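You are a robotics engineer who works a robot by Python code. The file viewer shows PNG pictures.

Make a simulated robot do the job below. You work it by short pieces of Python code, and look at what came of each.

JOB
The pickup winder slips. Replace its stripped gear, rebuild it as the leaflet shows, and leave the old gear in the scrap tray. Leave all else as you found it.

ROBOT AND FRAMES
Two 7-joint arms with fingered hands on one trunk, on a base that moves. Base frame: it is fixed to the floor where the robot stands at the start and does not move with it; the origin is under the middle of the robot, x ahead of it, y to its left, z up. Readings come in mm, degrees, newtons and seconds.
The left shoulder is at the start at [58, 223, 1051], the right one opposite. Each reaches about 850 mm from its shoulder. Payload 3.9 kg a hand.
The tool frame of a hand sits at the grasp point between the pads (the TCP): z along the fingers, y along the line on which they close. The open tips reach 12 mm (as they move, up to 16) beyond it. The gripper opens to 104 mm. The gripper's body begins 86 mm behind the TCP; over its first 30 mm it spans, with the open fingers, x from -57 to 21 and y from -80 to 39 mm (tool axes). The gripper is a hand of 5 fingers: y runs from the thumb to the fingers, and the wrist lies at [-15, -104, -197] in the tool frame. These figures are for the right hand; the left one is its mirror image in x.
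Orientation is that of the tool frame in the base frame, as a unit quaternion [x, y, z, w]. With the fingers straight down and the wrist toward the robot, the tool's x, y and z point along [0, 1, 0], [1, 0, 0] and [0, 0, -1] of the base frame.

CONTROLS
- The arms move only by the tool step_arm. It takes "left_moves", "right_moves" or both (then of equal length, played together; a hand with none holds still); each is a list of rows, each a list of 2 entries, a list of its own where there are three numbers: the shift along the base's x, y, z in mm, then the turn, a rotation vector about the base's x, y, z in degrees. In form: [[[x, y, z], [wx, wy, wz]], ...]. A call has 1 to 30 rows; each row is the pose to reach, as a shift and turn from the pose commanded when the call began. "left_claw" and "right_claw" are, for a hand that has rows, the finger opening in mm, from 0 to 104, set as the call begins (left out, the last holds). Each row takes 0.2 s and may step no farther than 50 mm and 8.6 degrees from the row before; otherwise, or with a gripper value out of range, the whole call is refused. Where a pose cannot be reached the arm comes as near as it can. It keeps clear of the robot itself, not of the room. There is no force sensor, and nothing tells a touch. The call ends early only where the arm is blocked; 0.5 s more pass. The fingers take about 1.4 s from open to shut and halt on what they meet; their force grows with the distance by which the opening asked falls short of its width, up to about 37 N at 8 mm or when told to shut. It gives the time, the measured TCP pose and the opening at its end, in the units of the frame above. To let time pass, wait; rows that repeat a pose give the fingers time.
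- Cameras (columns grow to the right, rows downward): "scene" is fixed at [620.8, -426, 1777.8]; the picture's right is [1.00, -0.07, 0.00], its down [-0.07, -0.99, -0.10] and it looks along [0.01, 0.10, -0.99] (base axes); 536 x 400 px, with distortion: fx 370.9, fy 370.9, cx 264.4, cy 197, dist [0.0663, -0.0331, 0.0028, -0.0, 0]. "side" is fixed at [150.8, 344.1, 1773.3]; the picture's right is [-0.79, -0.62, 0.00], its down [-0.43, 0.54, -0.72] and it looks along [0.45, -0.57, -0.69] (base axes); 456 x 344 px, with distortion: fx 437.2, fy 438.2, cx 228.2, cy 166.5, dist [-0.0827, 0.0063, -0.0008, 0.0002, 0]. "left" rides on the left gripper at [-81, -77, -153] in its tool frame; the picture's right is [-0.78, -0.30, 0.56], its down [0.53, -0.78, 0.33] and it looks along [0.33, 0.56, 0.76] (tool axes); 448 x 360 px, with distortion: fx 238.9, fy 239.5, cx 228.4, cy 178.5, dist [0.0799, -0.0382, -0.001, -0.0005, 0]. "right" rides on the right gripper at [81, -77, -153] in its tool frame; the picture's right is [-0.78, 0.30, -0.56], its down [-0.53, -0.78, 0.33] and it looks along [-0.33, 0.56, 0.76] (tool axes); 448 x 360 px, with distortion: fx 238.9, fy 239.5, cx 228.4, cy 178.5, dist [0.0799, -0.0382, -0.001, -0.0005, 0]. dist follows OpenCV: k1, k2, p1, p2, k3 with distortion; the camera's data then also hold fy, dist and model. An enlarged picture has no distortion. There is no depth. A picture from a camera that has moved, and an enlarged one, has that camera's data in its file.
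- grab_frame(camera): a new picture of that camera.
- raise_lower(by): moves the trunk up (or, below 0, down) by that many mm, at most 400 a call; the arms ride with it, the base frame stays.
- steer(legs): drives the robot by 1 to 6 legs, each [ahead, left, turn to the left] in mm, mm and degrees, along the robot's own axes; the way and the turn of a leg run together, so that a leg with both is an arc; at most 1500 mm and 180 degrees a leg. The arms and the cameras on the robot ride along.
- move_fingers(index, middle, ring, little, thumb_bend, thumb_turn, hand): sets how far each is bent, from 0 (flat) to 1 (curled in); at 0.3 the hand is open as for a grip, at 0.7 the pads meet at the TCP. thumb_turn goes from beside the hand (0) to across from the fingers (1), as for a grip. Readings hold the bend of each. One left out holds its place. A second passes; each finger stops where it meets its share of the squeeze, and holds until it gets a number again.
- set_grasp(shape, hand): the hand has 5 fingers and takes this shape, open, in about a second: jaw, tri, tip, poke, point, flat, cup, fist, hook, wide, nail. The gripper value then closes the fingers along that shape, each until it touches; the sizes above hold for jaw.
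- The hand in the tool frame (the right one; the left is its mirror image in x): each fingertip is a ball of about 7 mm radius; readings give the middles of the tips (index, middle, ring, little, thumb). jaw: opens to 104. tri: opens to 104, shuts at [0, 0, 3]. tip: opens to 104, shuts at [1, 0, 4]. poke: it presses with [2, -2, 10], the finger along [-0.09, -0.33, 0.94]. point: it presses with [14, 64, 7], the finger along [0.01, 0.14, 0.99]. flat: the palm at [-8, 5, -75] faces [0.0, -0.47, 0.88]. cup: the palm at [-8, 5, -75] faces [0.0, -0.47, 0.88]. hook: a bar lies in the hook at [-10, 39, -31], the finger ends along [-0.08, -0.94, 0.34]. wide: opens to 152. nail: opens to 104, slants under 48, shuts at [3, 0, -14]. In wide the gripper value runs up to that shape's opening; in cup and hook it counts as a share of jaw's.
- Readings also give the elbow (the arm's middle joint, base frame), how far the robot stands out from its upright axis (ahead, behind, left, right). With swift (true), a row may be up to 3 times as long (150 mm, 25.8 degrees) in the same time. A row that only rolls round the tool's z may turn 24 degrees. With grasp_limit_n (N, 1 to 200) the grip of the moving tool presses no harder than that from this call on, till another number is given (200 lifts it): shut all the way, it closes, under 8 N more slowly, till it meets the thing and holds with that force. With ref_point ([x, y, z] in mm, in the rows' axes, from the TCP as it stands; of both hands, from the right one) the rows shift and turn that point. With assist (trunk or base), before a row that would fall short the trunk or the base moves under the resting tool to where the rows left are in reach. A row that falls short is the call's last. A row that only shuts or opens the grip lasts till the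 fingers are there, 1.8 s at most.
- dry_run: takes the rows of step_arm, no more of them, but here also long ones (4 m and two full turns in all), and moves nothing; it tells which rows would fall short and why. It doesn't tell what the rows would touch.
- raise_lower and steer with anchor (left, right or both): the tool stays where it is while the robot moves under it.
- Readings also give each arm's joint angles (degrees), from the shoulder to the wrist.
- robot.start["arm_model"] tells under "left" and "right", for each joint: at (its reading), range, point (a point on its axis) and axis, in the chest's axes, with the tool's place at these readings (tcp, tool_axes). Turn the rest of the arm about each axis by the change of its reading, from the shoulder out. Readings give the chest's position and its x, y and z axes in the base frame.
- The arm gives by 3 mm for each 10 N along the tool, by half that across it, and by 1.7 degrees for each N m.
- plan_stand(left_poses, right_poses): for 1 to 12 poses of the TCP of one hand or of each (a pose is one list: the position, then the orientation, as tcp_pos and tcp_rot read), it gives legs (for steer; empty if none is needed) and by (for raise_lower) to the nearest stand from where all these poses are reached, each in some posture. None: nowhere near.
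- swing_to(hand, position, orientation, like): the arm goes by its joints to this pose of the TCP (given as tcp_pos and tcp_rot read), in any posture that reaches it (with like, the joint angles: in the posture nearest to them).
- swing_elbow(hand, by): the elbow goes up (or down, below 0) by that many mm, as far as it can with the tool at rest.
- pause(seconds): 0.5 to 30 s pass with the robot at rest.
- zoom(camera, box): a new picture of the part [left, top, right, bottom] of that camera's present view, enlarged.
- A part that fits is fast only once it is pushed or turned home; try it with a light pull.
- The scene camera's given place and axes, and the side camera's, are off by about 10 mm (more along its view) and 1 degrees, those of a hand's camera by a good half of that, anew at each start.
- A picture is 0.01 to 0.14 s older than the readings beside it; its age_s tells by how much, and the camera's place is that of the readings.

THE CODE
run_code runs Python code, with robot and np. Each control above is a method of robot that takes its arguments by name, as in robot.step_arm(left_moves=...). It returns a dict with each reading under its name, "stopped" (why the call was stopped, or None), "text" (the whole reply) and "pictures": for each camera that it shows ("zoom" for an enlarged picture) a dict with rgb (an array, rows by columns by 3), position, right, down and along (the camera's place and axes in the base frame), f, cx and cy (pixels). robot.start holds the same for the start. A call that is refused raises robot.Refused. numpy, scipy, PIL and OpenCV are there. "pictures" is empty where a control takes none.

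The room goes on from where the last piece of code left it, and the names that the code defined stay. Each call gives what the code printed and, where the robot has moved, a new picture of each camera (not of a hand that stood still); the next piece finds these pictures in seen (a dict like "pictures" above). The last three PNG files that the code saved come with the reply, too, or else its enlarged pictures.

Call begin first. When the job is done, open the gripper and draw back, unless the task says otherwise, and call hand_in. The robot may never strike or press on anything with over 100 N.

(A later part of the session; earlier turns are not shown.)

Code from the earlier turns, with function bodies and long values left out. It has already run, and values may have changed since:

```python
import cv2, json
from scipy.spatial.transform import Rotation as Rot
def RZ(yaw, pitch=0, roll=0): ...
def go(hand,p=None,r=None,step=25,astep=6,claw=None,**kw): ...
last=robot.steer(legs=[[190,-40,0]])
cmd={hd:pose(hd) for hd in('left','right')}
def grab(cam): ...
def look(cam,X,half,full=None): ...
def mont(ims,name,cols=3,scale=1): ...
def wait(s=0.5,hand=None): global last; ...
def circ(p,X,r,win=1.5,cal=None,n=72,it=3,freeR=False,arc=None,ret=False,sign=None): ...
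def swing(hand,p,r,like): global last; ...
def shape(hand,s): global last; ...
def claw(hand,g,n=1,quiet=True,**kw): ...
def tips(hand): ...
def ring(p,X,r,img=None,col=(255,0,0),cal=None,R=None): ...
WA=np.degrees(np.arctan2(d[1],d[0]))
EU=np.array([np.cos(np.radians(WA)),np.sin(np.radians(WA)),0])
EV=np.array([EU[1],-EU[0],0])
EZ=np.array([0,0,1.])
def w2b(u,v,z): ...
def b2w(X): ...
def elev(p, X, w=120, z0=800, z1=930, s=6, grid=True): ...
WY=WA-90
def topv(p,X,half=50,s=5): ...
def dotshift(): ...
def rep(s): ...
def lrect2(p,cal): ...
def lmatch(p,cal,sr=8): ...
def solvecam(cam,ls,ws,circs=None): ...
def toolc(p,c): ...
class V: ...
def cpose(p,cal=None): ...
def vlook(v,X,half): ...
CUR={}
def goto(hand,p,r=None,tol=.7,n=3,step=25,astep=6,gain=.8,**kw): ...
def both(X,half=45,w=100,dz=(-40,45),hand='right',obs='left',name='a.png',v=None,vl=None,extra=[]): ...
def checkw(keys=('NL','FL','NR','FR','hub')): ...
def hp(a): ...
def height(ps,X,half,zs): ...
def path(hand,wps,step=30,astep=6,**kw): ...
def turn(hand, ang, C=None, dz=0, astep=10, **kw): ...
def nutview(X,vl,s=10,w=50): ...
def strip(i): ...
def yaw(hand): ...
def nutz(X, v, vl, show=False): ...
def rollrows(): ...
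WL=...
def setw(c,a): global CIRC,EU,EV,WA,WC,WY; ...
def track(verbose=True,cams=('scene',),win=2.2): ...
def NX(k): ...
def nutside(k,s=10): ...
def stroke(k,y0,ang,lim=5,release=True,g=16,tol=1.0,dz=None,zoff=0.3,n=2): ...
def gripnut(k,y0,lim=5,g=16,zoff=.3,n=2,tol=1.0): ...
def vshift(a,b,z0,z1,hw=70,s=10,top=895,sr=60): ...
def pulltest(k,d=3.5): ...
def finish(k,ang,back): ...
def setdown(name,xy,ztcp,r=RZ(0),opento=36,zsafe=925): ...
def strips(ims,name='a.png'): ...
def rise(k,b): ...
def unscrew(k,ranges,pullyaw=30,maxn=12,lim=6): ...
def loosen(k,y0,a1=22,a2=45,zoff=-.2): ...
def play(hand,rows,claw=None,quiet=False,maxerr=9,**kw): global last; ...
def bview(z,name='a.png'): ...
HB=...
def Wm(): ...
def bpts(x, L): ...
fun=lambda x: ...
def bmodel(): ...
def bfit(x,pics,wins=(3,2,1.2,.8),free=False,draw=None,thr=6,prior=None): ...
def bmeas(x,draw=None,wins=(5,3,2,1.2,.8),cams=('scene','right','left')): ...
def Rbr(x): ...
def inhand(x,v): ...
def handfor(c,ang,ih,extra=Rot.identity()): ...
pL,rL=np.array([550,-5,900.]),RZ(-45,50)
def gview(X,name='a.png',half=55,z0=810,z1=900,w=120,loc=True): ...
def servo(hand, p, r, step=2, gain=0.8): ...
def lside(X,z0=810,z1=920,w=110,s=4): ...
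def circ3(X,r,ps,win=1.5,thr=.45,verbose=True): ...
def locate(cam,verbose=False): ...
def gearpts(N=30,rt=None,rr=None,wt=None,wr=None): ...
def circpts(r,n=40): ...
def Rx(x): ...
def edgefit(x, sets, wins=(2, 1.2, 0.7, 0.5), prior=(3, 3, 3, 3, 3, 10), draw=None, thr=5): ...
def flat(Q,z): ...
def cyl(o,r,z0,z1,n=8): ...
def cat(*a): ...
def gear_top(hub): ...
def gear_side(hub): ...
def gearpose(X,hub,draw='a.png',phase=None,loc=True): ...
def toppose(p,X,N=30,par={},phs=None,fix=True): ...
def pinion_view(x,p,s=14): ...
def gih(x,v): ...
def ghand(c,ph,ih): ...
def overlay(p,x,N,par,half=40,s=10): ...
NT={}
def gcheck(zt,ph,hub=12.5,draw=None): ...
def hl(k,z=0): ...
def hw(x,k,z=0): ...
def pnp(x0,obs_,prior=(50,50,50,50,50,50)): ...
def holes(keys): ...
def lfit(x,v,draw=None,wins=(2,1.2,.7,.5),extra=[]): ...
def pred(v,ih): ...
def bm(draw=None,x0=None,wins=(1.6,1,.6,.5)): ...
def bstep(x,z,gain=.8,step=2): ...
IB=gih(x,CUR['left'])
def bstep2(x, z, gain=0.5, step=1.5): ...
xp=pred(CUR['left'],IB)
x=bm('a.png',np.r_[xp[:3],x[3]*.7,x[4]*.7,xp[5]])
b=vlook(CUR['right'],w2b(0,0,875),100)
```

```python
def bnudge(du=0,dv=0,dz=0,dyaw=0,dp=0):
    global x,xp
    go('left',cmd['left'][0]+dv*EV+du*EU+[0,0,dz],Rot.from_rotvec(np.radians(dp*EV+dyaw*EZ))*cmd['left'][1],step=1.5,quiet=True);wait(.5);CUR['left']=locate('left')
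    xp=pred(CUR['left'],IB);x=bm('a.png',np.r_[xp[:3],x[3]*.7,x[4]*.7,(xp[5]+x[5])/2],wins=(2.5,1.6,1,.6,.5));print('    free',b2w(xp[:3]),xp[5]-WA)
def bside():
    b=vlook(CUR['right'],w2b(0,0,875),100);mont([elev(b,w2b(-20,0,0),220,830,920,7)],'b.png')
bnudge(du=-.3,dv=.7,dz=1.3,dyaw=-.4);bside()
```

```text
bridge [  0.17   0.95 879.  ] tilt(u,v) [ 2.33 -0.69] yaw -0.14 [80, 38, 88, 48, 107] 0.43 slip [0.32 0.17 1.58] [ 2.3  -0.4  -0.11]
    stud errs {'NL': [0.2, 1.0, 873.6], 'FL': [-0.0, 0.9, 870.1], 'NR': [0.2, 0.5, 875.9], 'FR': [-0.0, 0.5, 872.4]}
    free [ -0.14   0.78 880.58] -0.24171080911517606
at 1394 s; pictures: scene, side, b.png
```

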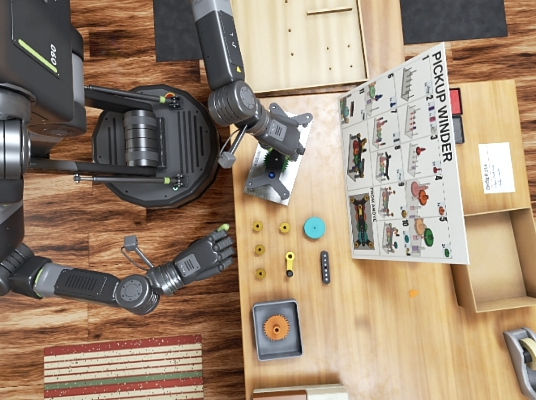

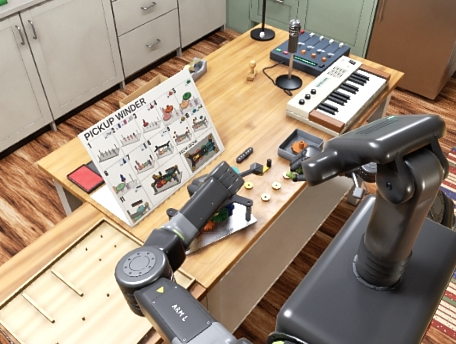

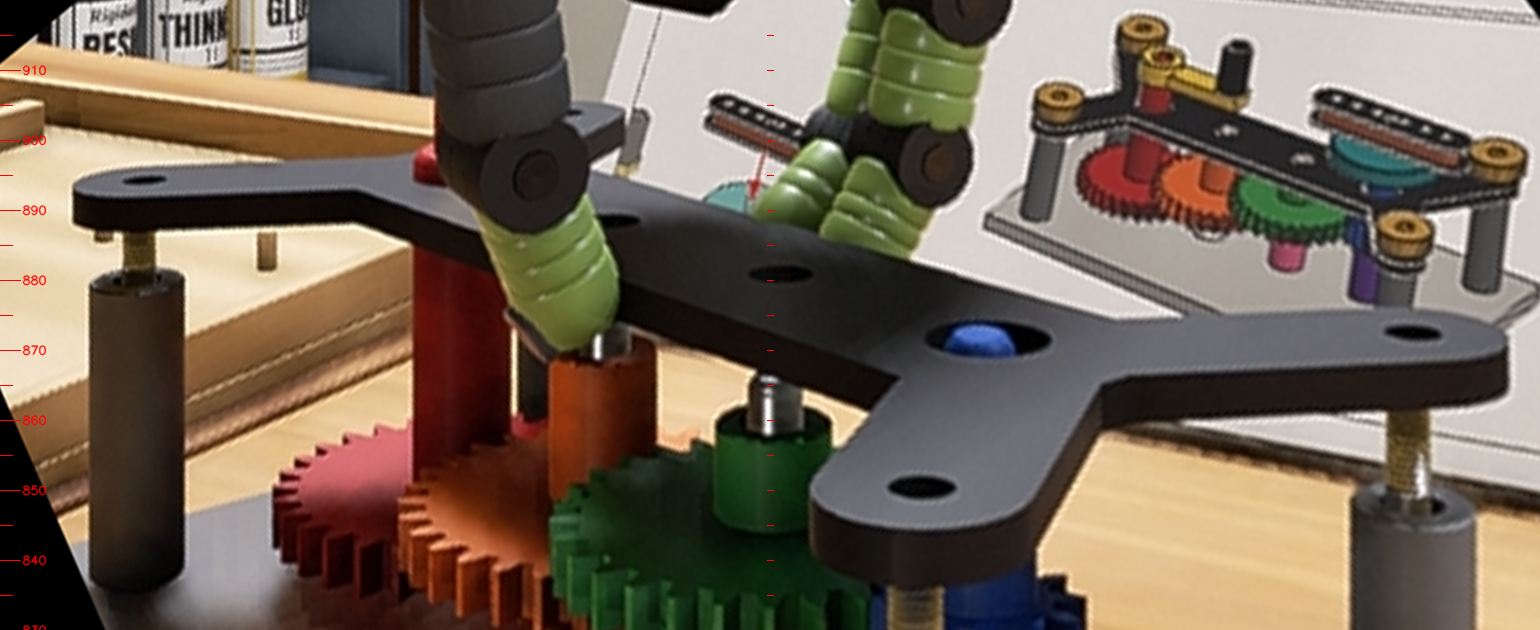

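```python
def bm2(draw=None,pitches=(-3,-2,-1,0,1,2,3)):
    v=CUR['left'];vr=CUR['right'];x0=pred(v,IB);f=grab('scene')
    S=[(vlook(v,hw(x0,'blue')*.6+.2*(hw(x0,'NR')+hw(x0,'FR')),62),holes(['FR','NR','blue'])),(vlook(v,x0[:3]-10*EU,45),holes(['pG','pO'])),(look('scene',hw(x0,'blue'),60,f),holes(['NR','FR','blue'])),(look('scene',hw(x0,'red'),60,f),holes(['NL','FL'])),(vlook(vr,x0[:3],100),holes(['NL','NR','FR','blue']))]
    best=None
    for pt in pitches:
        y=x0.copy();y[3:5]=pt*EV[:2];y[5]=WA
        r=edgefit(y,S,wins=(1.4,1,.6,.5),thr=3)
        if best is None or r[2]*sum(r[1])>best[2]*sum(best[1]):best=r
    x,n,q=edgefit(best[0],S,wins=(.6,.5),thr=3,draw=draw)
    print('bridge',b2w(x[:3]),'tilt(u,v)',np.round([x[3:5]@EU[:2],x[3:5]@EV[:2]],2),'yaw',round(x[5]-WA,2),q,'| free',b2w(x0[:3]),np.round([x0[3:5]@EU[:2],x0[3:5]@EV[:2],x0[5]-WA],2))
    print('    stud errs',{k:(b2w(hw(x,k,-6))-[*HB[k],0]).round(1).tolist() for k in('NL','FL','NR','FR')});return x,x0
x,xp=bm2('a.png')
```

```text
bridge [ -0.21   0.8  880.41] tilt(u,v) [ 0.49 -1.71] yaw -0.06 0.67 | free [ -0.14   0.78 880.58] [ 0.02 -0.32 -0.24]
    stud errs {'NL': [-0.4, 0.9, 871.9], 'FL': [-0.5, 0.8, 871.1], 'NR': [-0.3, 0.7, 877.7], 'FR': [-0.4, 0.7, 877.0]}
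at 1394 s; pictures: none, as the robot has not moved
```

```python
def bnudge(du=0,dv=0,dz=0,dyaw=0,dp=0,pitches=(-3,-2,-1,0,1,2,3)):
    global x,xp
    go('left',cmd['left'][0]+dv*EV+du*EU+[0,0,dz],Rot.from_rotvec(np.radians(dp*EV+dyaw*EZ))*cmd['left'][1],step=1.5,quiet=True);wait(.5);CUR['left']=locate('left')
    x,xp=bm2(None,pitches)
bnudge(du=.1,dv=-.55,dz=-2.5);bside()
```

```text
bridge [ -0.25   0.49 877.1 ] tilt(u,v) [ 0.38 -0.57] yaw -0.23 0.67 | free [ -0.16   0.59 877.  ] [-0.04 -0.3  -0.25]
    stud errs {'NL': [-0.1, 0.8, 870.4], 'FL': [-0.5, 0.8, 869.8], 'NR': [-0.1, 0.1, 872.3], 'FR': [-0.5, 0.1, 871.8]}
at 1395 s; pictures: scene, left, side, b.png
```

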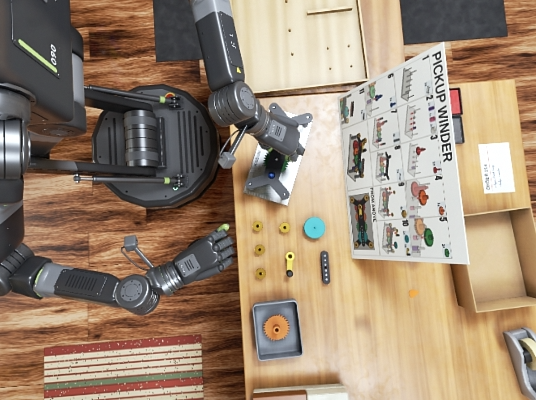

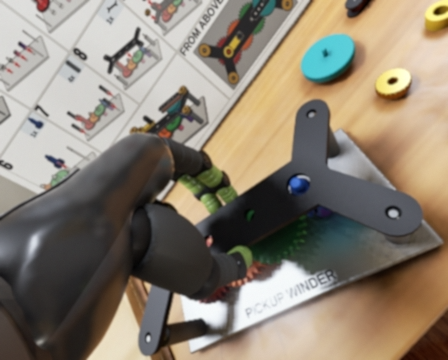

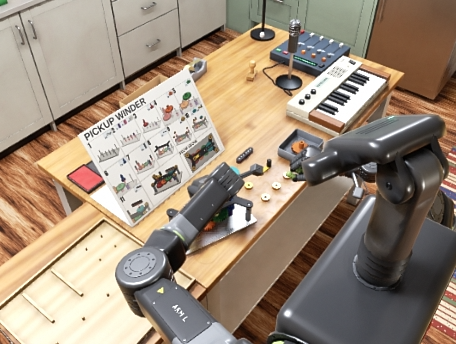

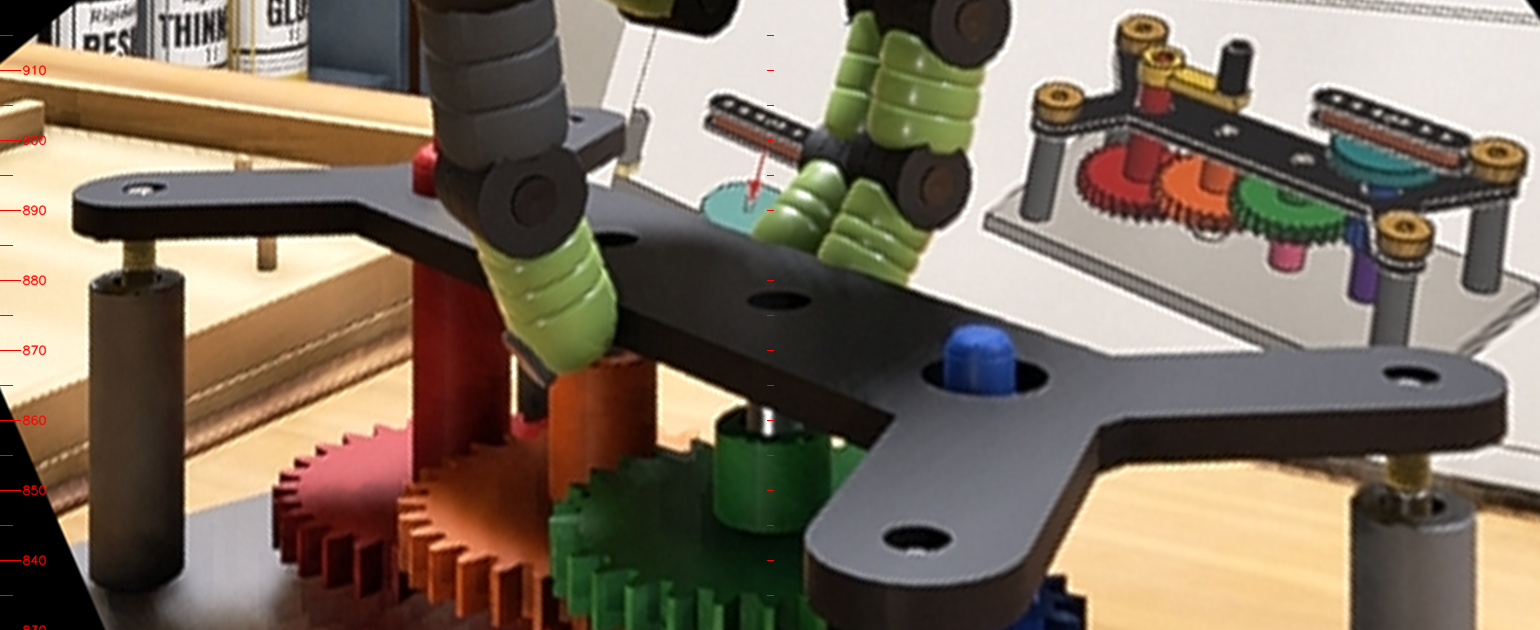

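```python
for i in range(5):
    w=b2w(xp[:3]);dz=max(-3,867.0-x[2])
    bnudge(du=-.5*w[0],dv=-.6*w[1],dz=dz,dyaw=-.5*(xp[5]-WA) if abs(xp[5]-WA)>.2 else 0)
    if np.hypot(x[3],x[4])>2 or x[2]<867.6:break
bside()
```

```text
bridge [ -0.15  -0.2  873.74] tilt(u,v) [ 0.66 -1.28] yaw -0.41 0.61 | free [ -0.08  -0.17 873.95] [-0.   -0.31 -0.27]
    stud errs {'NL': [-0.0, 0.4, 866.0], 'FL': [-0.6, 0.4, 865.1], 'NR': [0.1, -1.0, 870.4], 'FR': [-0.6, -1.0, 869.5]}
bridge [  0.19   0.83 870.36] tilt(u,v) [0.97 1.15] yaw -0.06 0.52 | free [  0.13   0.6  871.11] [ 0.02 -0.32 -0.26]
    stud errs {'NL': [0.3, 0.9, 867.1], 'FL': [0.2, 0.9, 865.6], 'NR': [0.4, 0.6, 863.1], 'FR': [0.3, 0.6, 861.7]}
bridge [ -0.16   0.67 869.06] tilt(u,v) [0.95 0.69] yaw 0.02 0.45 | free [ -0.48   0.38 868.47] [ 0.04 -0.3   0.23]
    stud errs {'NL': [-0.1, 0.6, 864.9], 'FL': [-0.1, 0.5, 863.5], 'NR': [-0.1, 0.6, 862.6], 'FR': [-0.1, 0.6, 861.2]}
bridge [  0.62   0.14 867.19] tilt(u,v) [-0.11 -0.01] yaw -0.15 0.48 | free [  0.75   0.34 867.16] [ 0.   -0.26  0.24]
    stud errs {'NL': [0.7, 0.4, 861.1], 'FL': [0.5, 0.4, 861.2], 'NR': [0.7, -0.1, 861.1], 'FR': [0.5, -0.1, 861.3]}
at 1400 s; pictures: scene, left, side, b.png
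```

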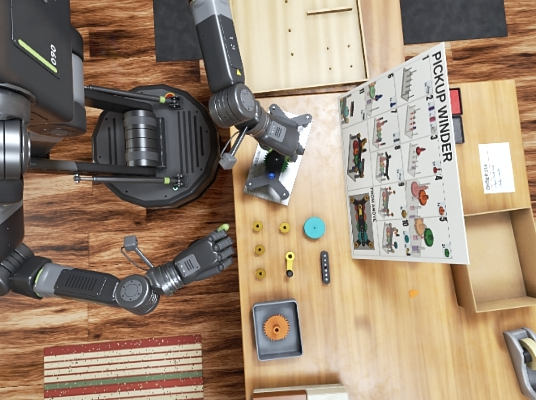

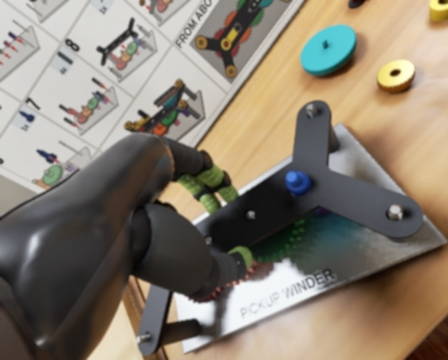

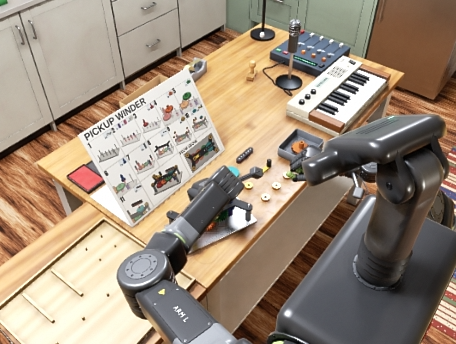

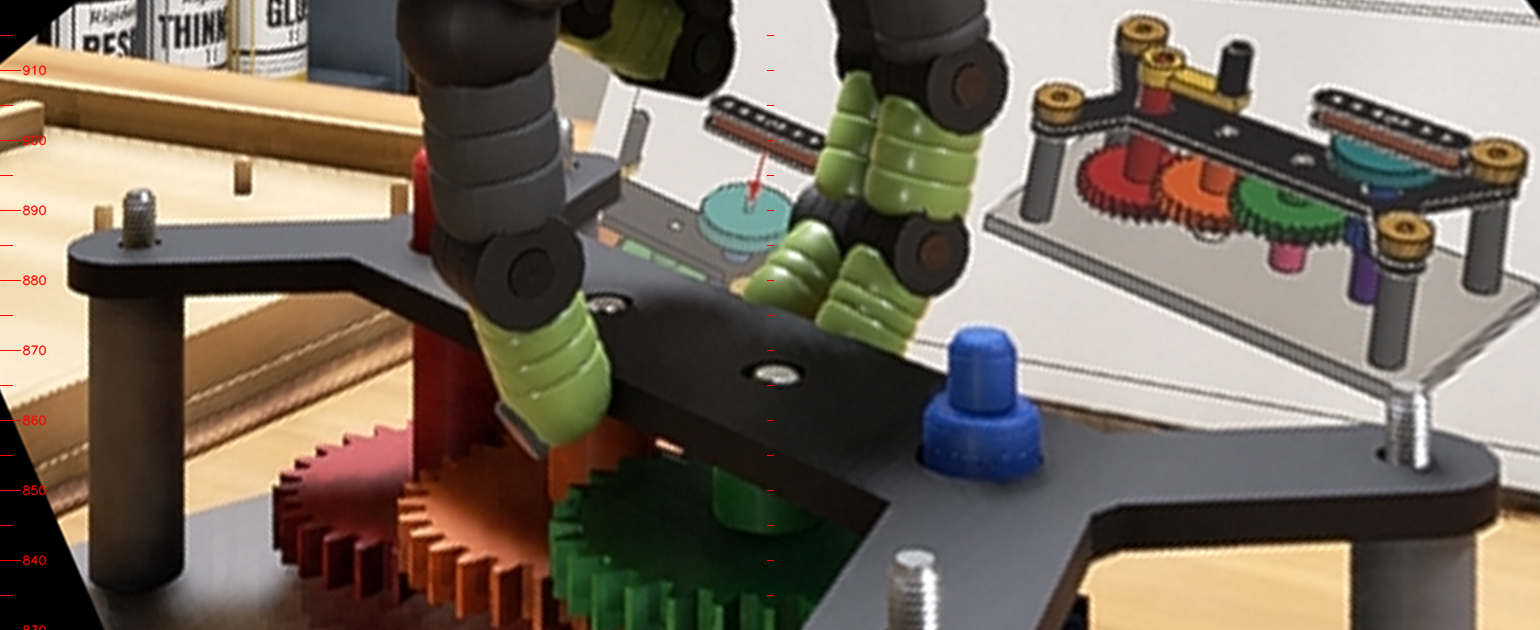

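```python
bnudge(du=-.4,dv=-.2,dz=-1.0,pitches=(0,))
claw('left',44,3);claw('left',54,2);go('left',cmd['left'][0]+[0,0,45],step=6,quiet=True);go('left',cmd['left'][0]+[0,0,50],quiet=True)
go('left',[640,-60,1020],RZ(WY));track()
vr=CUR['right']=locate('right');f=grab('scene');x0=np.r_[w2b(0,0,866.2),0,0,WA]
S=[(look('scene',hw(x0,'blue'),60,f),holes(['NR','FR','blue','pG'])),(look('scene',hw(x0,'red'),60,f),holes(['NL','FL','red','pO'])),(vlook(vr,x0[:3],100),holes(['NL','NR','FR','pG','pO']))]
xx,n,q=edgefit(x0,S,wins=(.7,.5),thr=3);print(b2w(xx[:3]),xx[3:],q)
bside();mont([S[0][0],S[1][0]],'a.png',2,1.7)
```

```text
bridge [  0.61   0.16 867.16] tilt(u,v) [-0.05 -0.01] yaw -0.14 0.47 | free [  0.68   0.33 866.96] [-0.01 -0.24  0.26]
    stud errs {'NL': [0.7, 0.4, 861.1], 'FL': [0.5, 0.4, 861.2], 'NR': [0.7, -0.1, 861.1], 'FR': [0.5, -0.1, 861.2]}
left t 1409.1 pos [ 641.8  -60.  1019.9] err [ 1.8  0.  -0.1] rerr [-0.38 -0.26  0.13] gap 53.6 J [ 90  23 -82 110  57 -82  67]
winder [-0.57 -0.1 ] -0.43 ['pO', 'pG', 'sNR', 'sFR', 'sNL', 'sFL'] res 0.31
[  0.76   0.22 867.12] [-0.04 -0.06 68.79] 0.63
at 1409 s; pictures: scene, left, side, b.png, a.png
```

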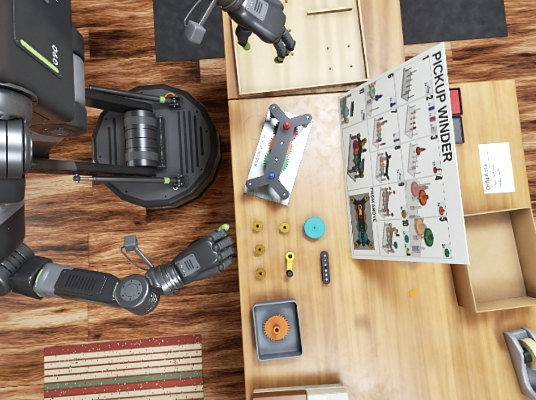

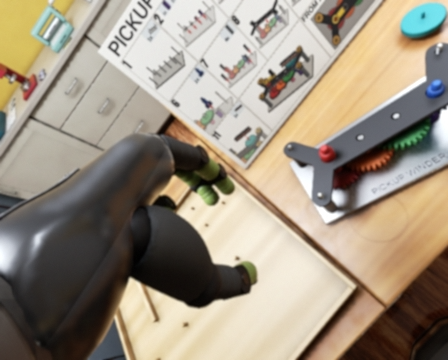

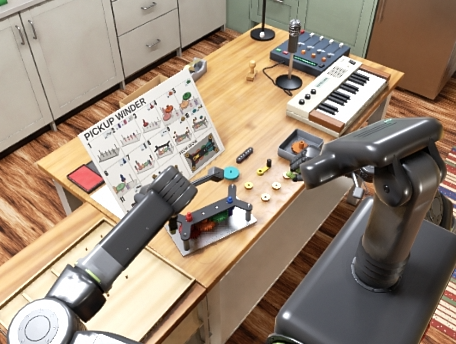

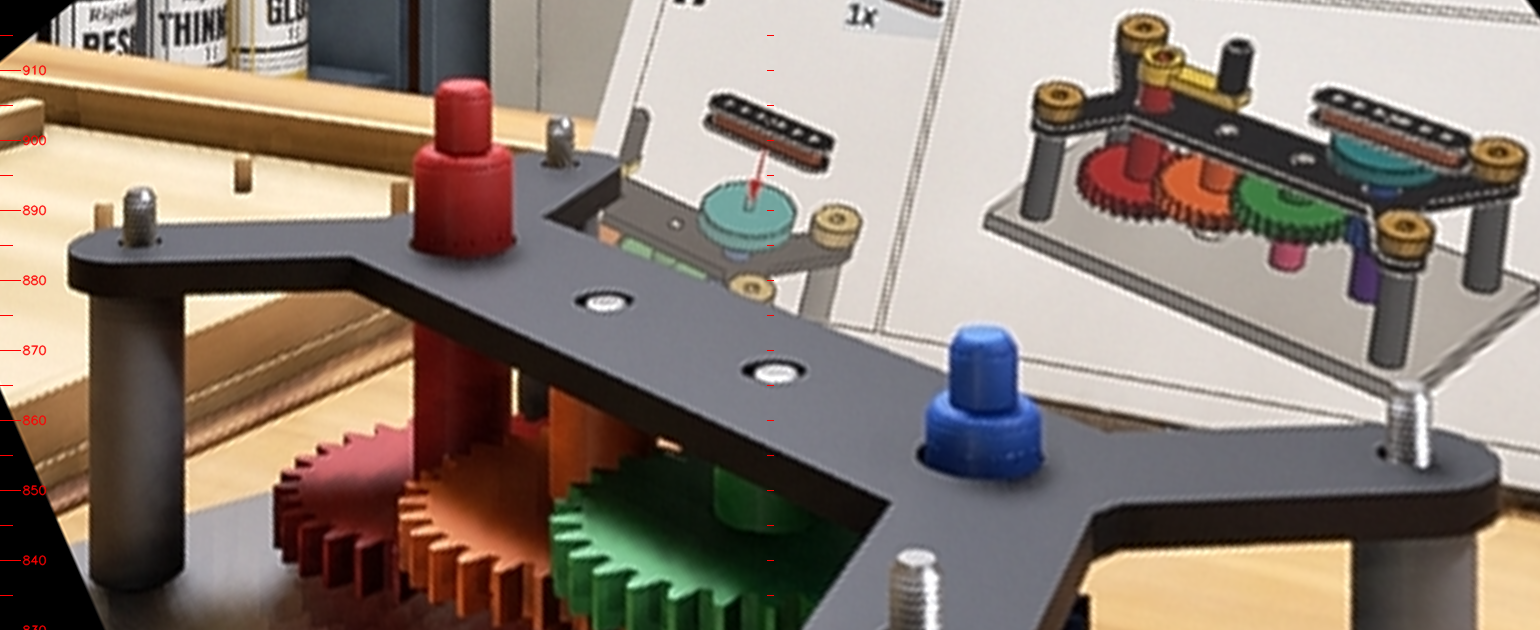

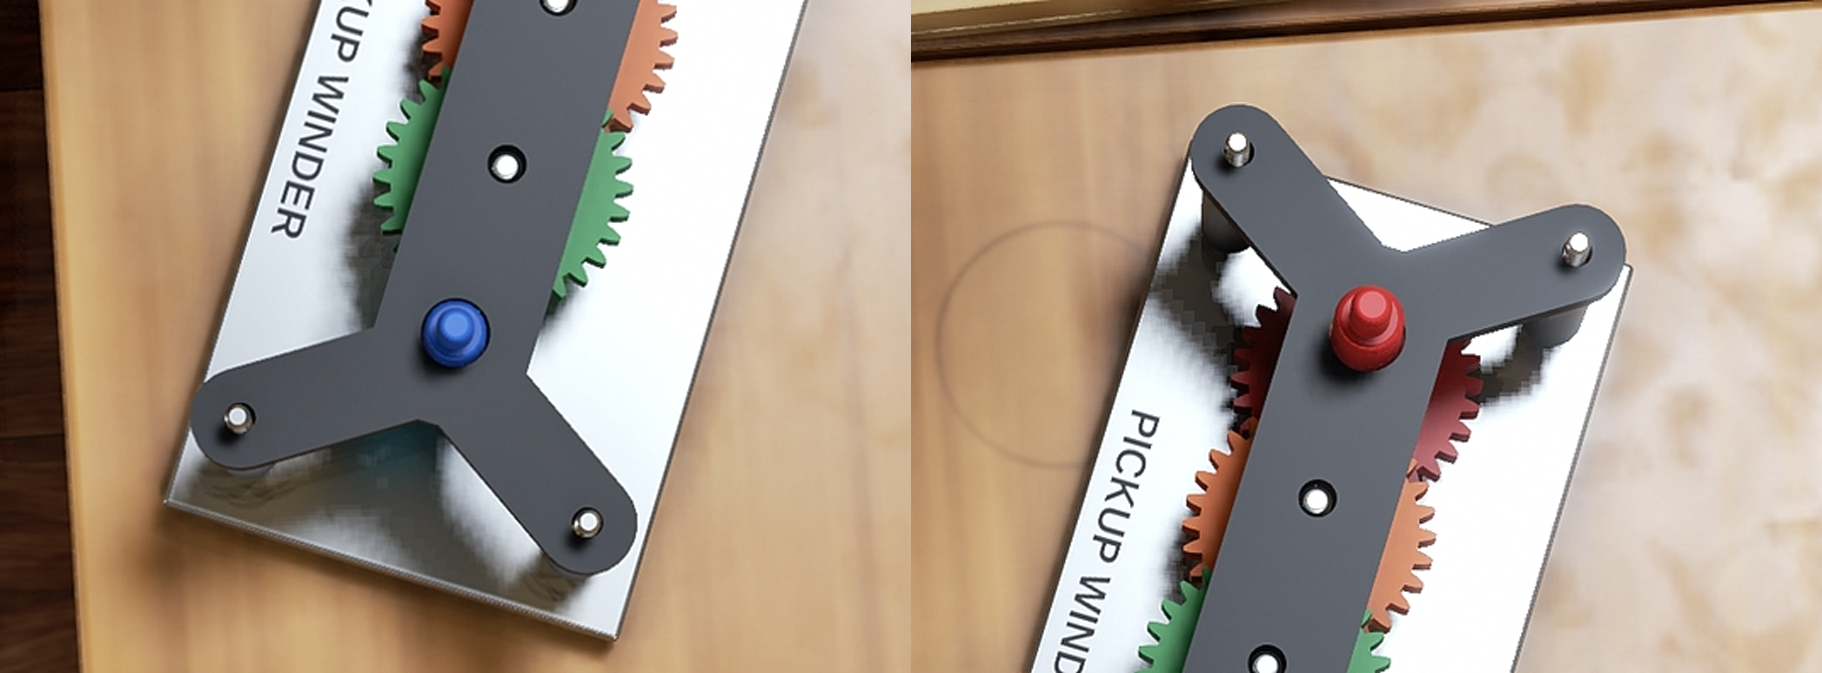

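```python
go('left',[620,0,1020],RZ(WY));shape('left','fist')
swing('left',[560,20,1000],RZ(-45,45),[20,48,-45,135,5,-20,38]);go('left',pL,rL);wait(.5);CUR['left']=locate('left',True)
go('right',[540,-450,1030]);shape('right','tri');claw('right',36)
QR=[42,50,-42,120,35,-90,55]
swing('right',[620,-420,975],RZ(0),QR)
for k in('pO','pG'):WL.pop(k,None)
track()
Xn=NT['n4'].copy();Xn[2]=813.3
go('right',[Xn[0],Xn[1],880],RZ(0),quiet=True);v=goto('right',[Xn[0],Xn[1],835],RZ(0),n=1,step=10)
a=vlook(v,Xn,25);c=circ(a,Xn,12.62,1.5,freeR=True);print(c)
mont([ring(a,Xn,12.62)],'a.png',1,2)
```

```text
left t 1410.3 pos [ 621.1   -1.3 1019.9] err [ 1.1 -1.3 -0.1] rerr [-0.38 -0.26  0.2 ] gap 53.6 J [ 89  34 -80 120  58 -82  65]
None
left t 1415.1 pos [559.4  19.3 999.5] err [-0.6 -0.7 -0.5] rerr [ 0.12 -0.09 -0.14] gap 96.3 J [ 25  57 -47 142   6 -30  49]
left t 1416.7 pos [552.2  -4.  900. ] err [2.2 1.  0. ] rerr [ 0.3  -0.12 -0.16] gap 96.3 J [  2  44 -41 128 -15 -12  46]
left located [553.13  -4.24 899.83] vs pic [ 1.7   0.3  -0.85] (123, 0, 0.08)
right t 1418.5 pos [ 539.1 -449.  1030.8] err [-0.9  1.   0.8] rerr [0.16 0.08 0.17] gap 96.0 J [-38  44  53 122 114 -42 -48]
None
right t 1424.5 pos [ 620.7 -420.7  974.3] err [ 0.7 -0.7 -0.7] rerr [ 0.24 -0.08 -0.08] gap 36.1 J [ 24  75 -16 119  61 -72  34]
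winder [-0.56 -0.06] -0.43 ['sNR', 'sFR', 'sNL', 'sFL'] res 0.11
right at [ 667.97 -423.55  835.27] e [-0.07  0.02  0.27] er [-0.17  0.12  0.03] it 1 (34, 1, 0.09) J [ 21  60 -26 102  45 -59  28]
(array([ 667.67, -423.75,  813.3 ]), np.float64(12.886112318743544), 0.7638888888888888)
at 1429 s; pictures: scene, right, left, side, a.png
```

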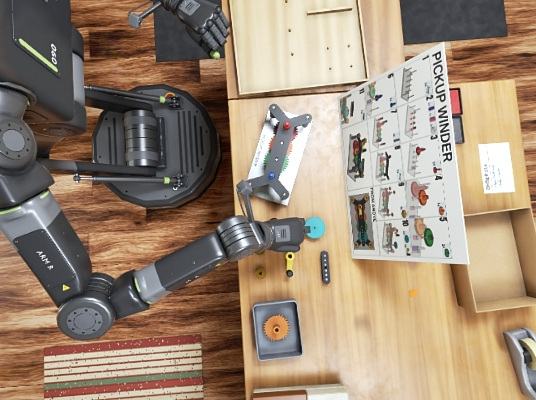

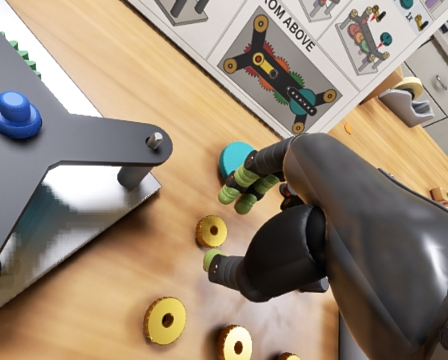

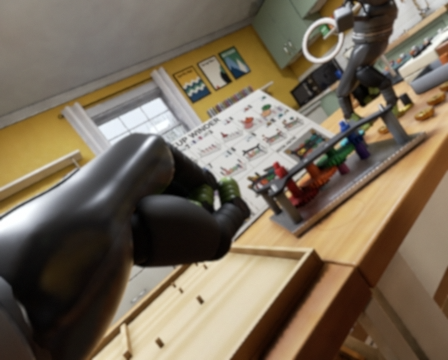

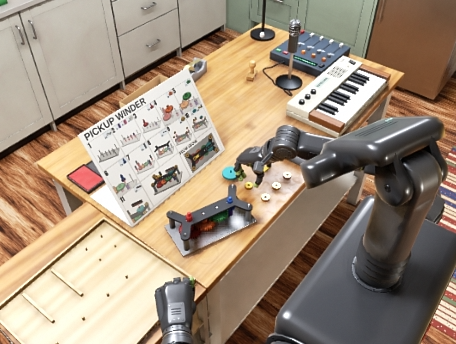

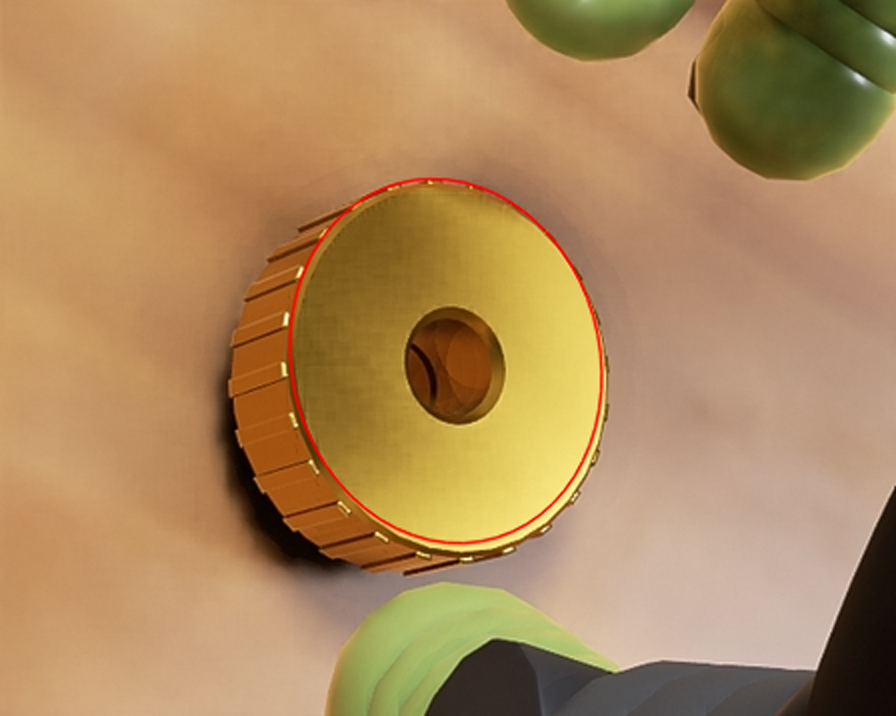

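```python
def picknut(Xn,z=814.6):
    v=CUR['right'];a=vlook(v,Xn,25);c=circ(a,Xn,4.0,1.2,freeR=True)
    if c and c[2]>.6:Xn=c[0]
    print('nut at',Xn,c[1:])
    v=goto('right',[Xn[0],Xn[1],z+3],RZ(0),n=1,step=6);servo('right',[Xn[0],Xn[1],z],RZ(0))
    claw('right',26,2,grasp_limit_n=5);claw('right',16,4,grasp_limit_n=5);v=locate('right')
    print('gap',last['right_finger_gap'],tips('right')[[0,1,4]].tolist());ih=(v.r.inv().apply(Xn-v.p),v.r.inv())
    go('right',cmd['right'][0]+[0,0,20],step=6,quiet=True);go('right',[Xn[0],Xn[1],925],quiet=True);return ih
def nut_top(o):return cat(flat(circpts(4.0,36),0),flat(circpts(12.2,72),0))
def nut_side(o):
    d=o[:2]/np.linalg.norm(o[:2]);C=circpts(12.7,72);far=(C[:,:2]@d)<-3;near=(C[:,:2]@d)>4
    return cat(cyl(o,13.0,-8,-1,12),flat(C[far],0),flat(C[near],-9))
IN=picknut(Xn);print(IN[0])
S_=w2b(*HB['NR'],876.1)
go('right',[S_[0],S_[1],925],RZ(30),quiet=True)
v=goto('right',S_+[0,0,13.5+4-IN[0][2]*-1],RZ(30),step=8,tol=.6)
vl=CUR['left']=locate('left');Xp=v.p+v.r.apply(IN[0])
a=vlook(v,Xp,25);b=vlook(vl,S_+[0,0,5],30)
print(b2w(Xp),circ(a,Xp,4.0,1.2,freeR=True))
mont([cv2.resize(ring(a,Xp,4.0),None,fx=2,fy=2),elev(b,S_,60,855,915,12)],'a.png',2)
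```

```text
nut at [ 667.69 -424.12  813.3 ] (np.float64(4.072763612767692), 1.0)
right at [ 668.32 -424.75  817.57] e [ 0.64 -0.63 -0.03] er [-0.17  0.01  0.03] it 1 (18, 1, 0.12) J [ 21  59 -28 100  44 -56  28]
   right e [ 0.39  0.09 -0.11] z 814.5 er [-0.17  0.    0.03] (17, 1, 0.09)
gap 21.3 [[8.5, 16.4, 4.2], [-8.4, 17.2, 2.9], [-0.2, -17.7, 3.1]]
[-0.32 -0.03  1.53]
right at [ 591.14 -314.36  895.15] e [ 0.55 -0.13  0.02] er [-0.32 -0.13 -0.16] it 1 (114, 2, 0.08) J [ 21  66 -27 123  60 -61  12]
[-97.91 -42.06 893.62] (array([ 591.24, -314.72,  893.62]), np.float64(3.9242873128746707), 0.6944444444444444)
at 1443 s; pictures: scene, right, side, a.png
```

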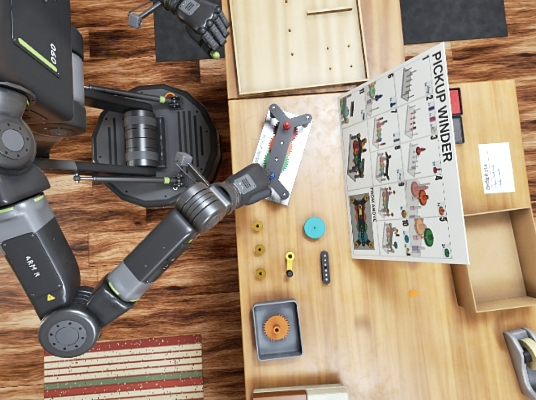

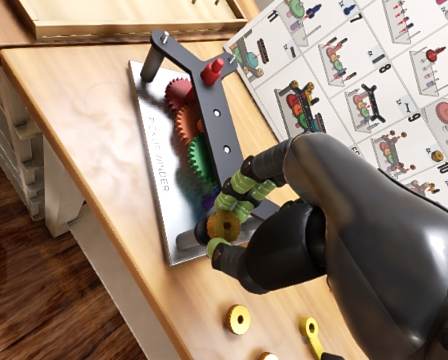

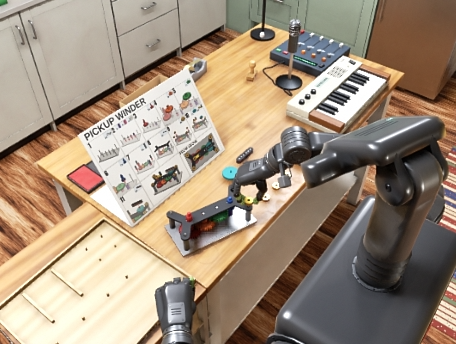

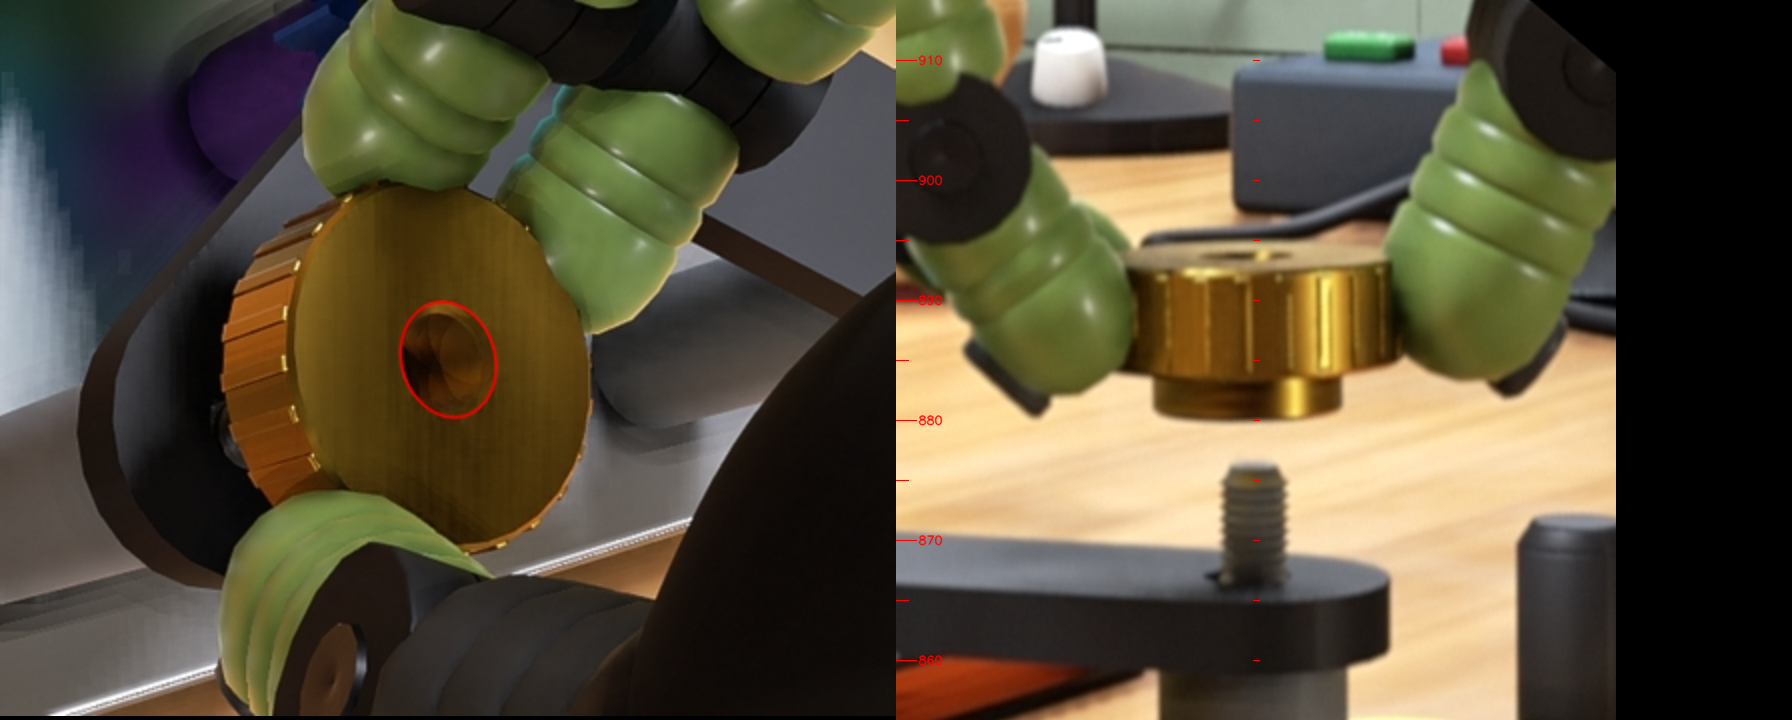

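```python
def nview(S_,s=10):
    b=vlook(CUR['left'],S_+[0,0,3],30);return elev(b,S_,56,858,903,s)
def nutin(v,IN):
    Xp=v.p+v.r.apply(IN[0]);a=vlook(v,Xp,25);c=circ(a,Xp,4.0,1.2,freeR=True);return (c[0] if c and c[2]>.5 else Xp)
def lower(k,IN,y,zs=(891,888,885.5,883.6)):
    S_=w2b(*HB[k],876.1);ims=[];r=RZ(y)
    for z in zs:
        servo('right',np.r_[S_[:2],z]-r.apply(IN[0]),r);Xq=nutin(CUR['right'],IN);print('   nut',b2w(Xq)-[*HB[k],0]);ims.append(nview(S_))
    return ims
IN=(v.r.inv().apply(nutin(v,IN)-v.p),IN[1]);print(IN[0])
ims=lower('NR',IN,30);mont(ims,'a.png',4)
```

```text
[-0.35 -0.09  1.53]
   right e [0.88 0.88 1.06] z 893.6 er [ 0.22 -0.19 -0.17] (112, 2, 0.08)
   nut [  0.65   0.31 892.06]
   right e [-0.05  0.37  0.17] z 889.7 er [ 0.21 -0.22 -0.17] (110, 2, 0.08)
   nut [  0.21  -0.16 888.17]
   right e [-0.06 -0.21 -0.5 ] z 886.5 er [ 0.21 -0.2  -0.15] (104, 2, 0.08)
   nut [ -0.93  -0.02 885.  ]
   right e [-0.21 -0.11  0.07] z 885.2 er [ 0.22 -0.22 -0.17] (109, 2, 0.08)
   nut [ -0.81   0.45 883.67]
at 1448 s; pictures: scene, right, side
```

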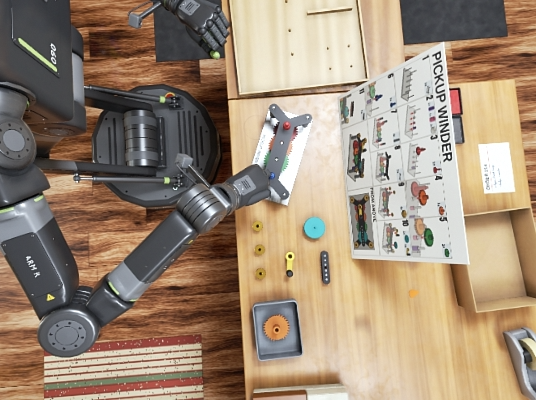

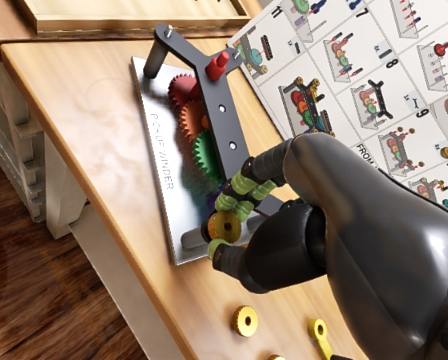

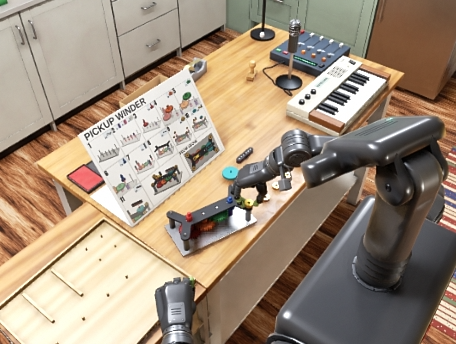

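View /workdir/runs/start0/a.png

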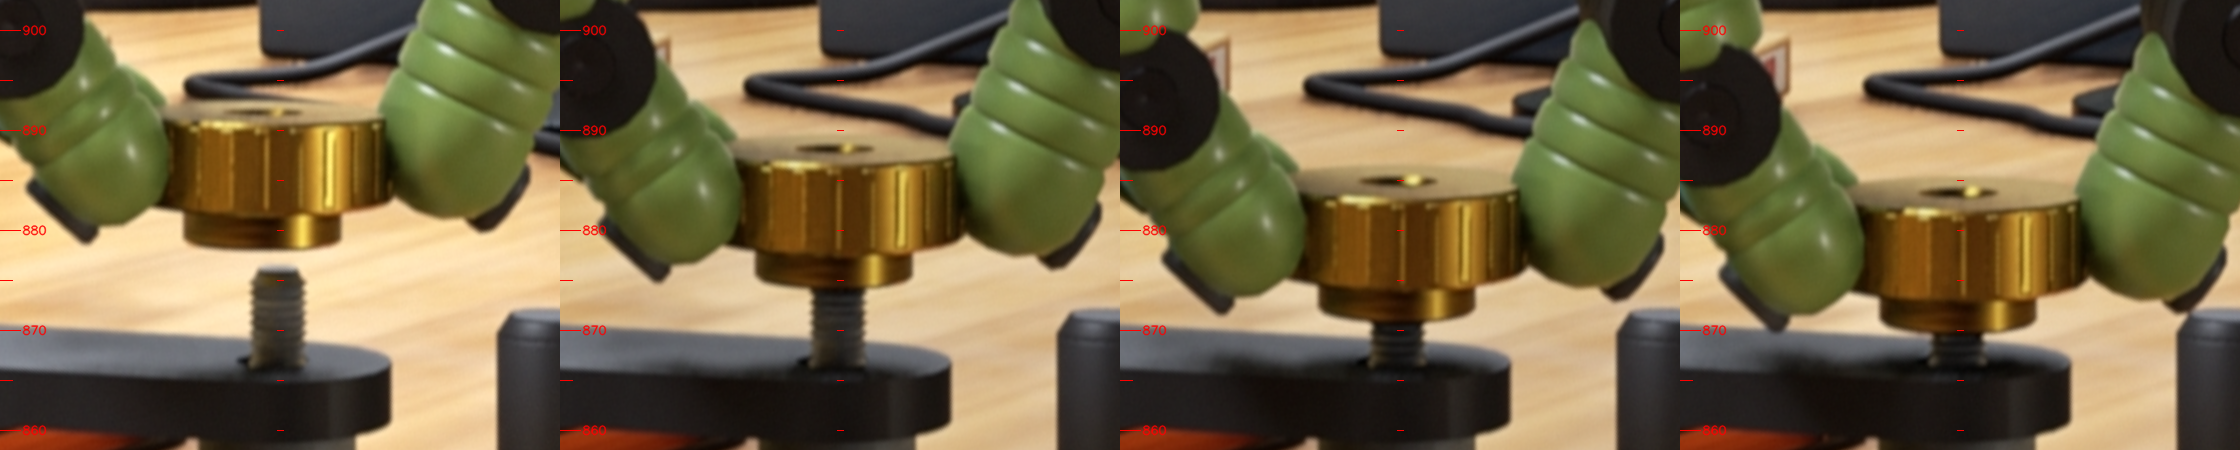

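```python
S_=w2b(*HB['NR'],876.1);C_=IN[0]
turn('right',90,C=C_,astep=8,quiet=True)
v=CUR['right']=locate('right');servo('right',np.r_[S_[:2],882.7]-RZ(120).apply(C_),RZ(120));ims=[nview(S_)]
turn('right',-90,C=C_,dz=-.3,astep=8,quiet=True);ims.append(nview(S_));v=locate('right');print(b2w(v.p+v.r.apply(C_)))
turn('right',-70,C=C_,dz=-.2,astep=8,quiet=True);ims.append(nview(S_));print(tips('right')[[0,1,4]].tolist())
claw('right',34,2);go('right',cmd['right'][0]+[0,0,3],quiet=True);turn('right',70,astep=14,quiet=True);ims.append(nview(S_))
mont(ims,'a.png',4);track()
```

```text
right e [-1.61 -0.54  0.28] z 884.5 er [ 0.1  -0.02 -0.16] (0, 1, 0.08)
[-97.49 -43.15 882.88]
[[9.3, 16.1, 2.9], [-9.2, 16.8, 3.0], [-0.9, -18.4, 2.9]]
winder [-0.53 -0.06] -0.42 ['sFR', 'sNL', 'sFL'] res 0.12
at 1461 s; pictures: scene, right, side
```

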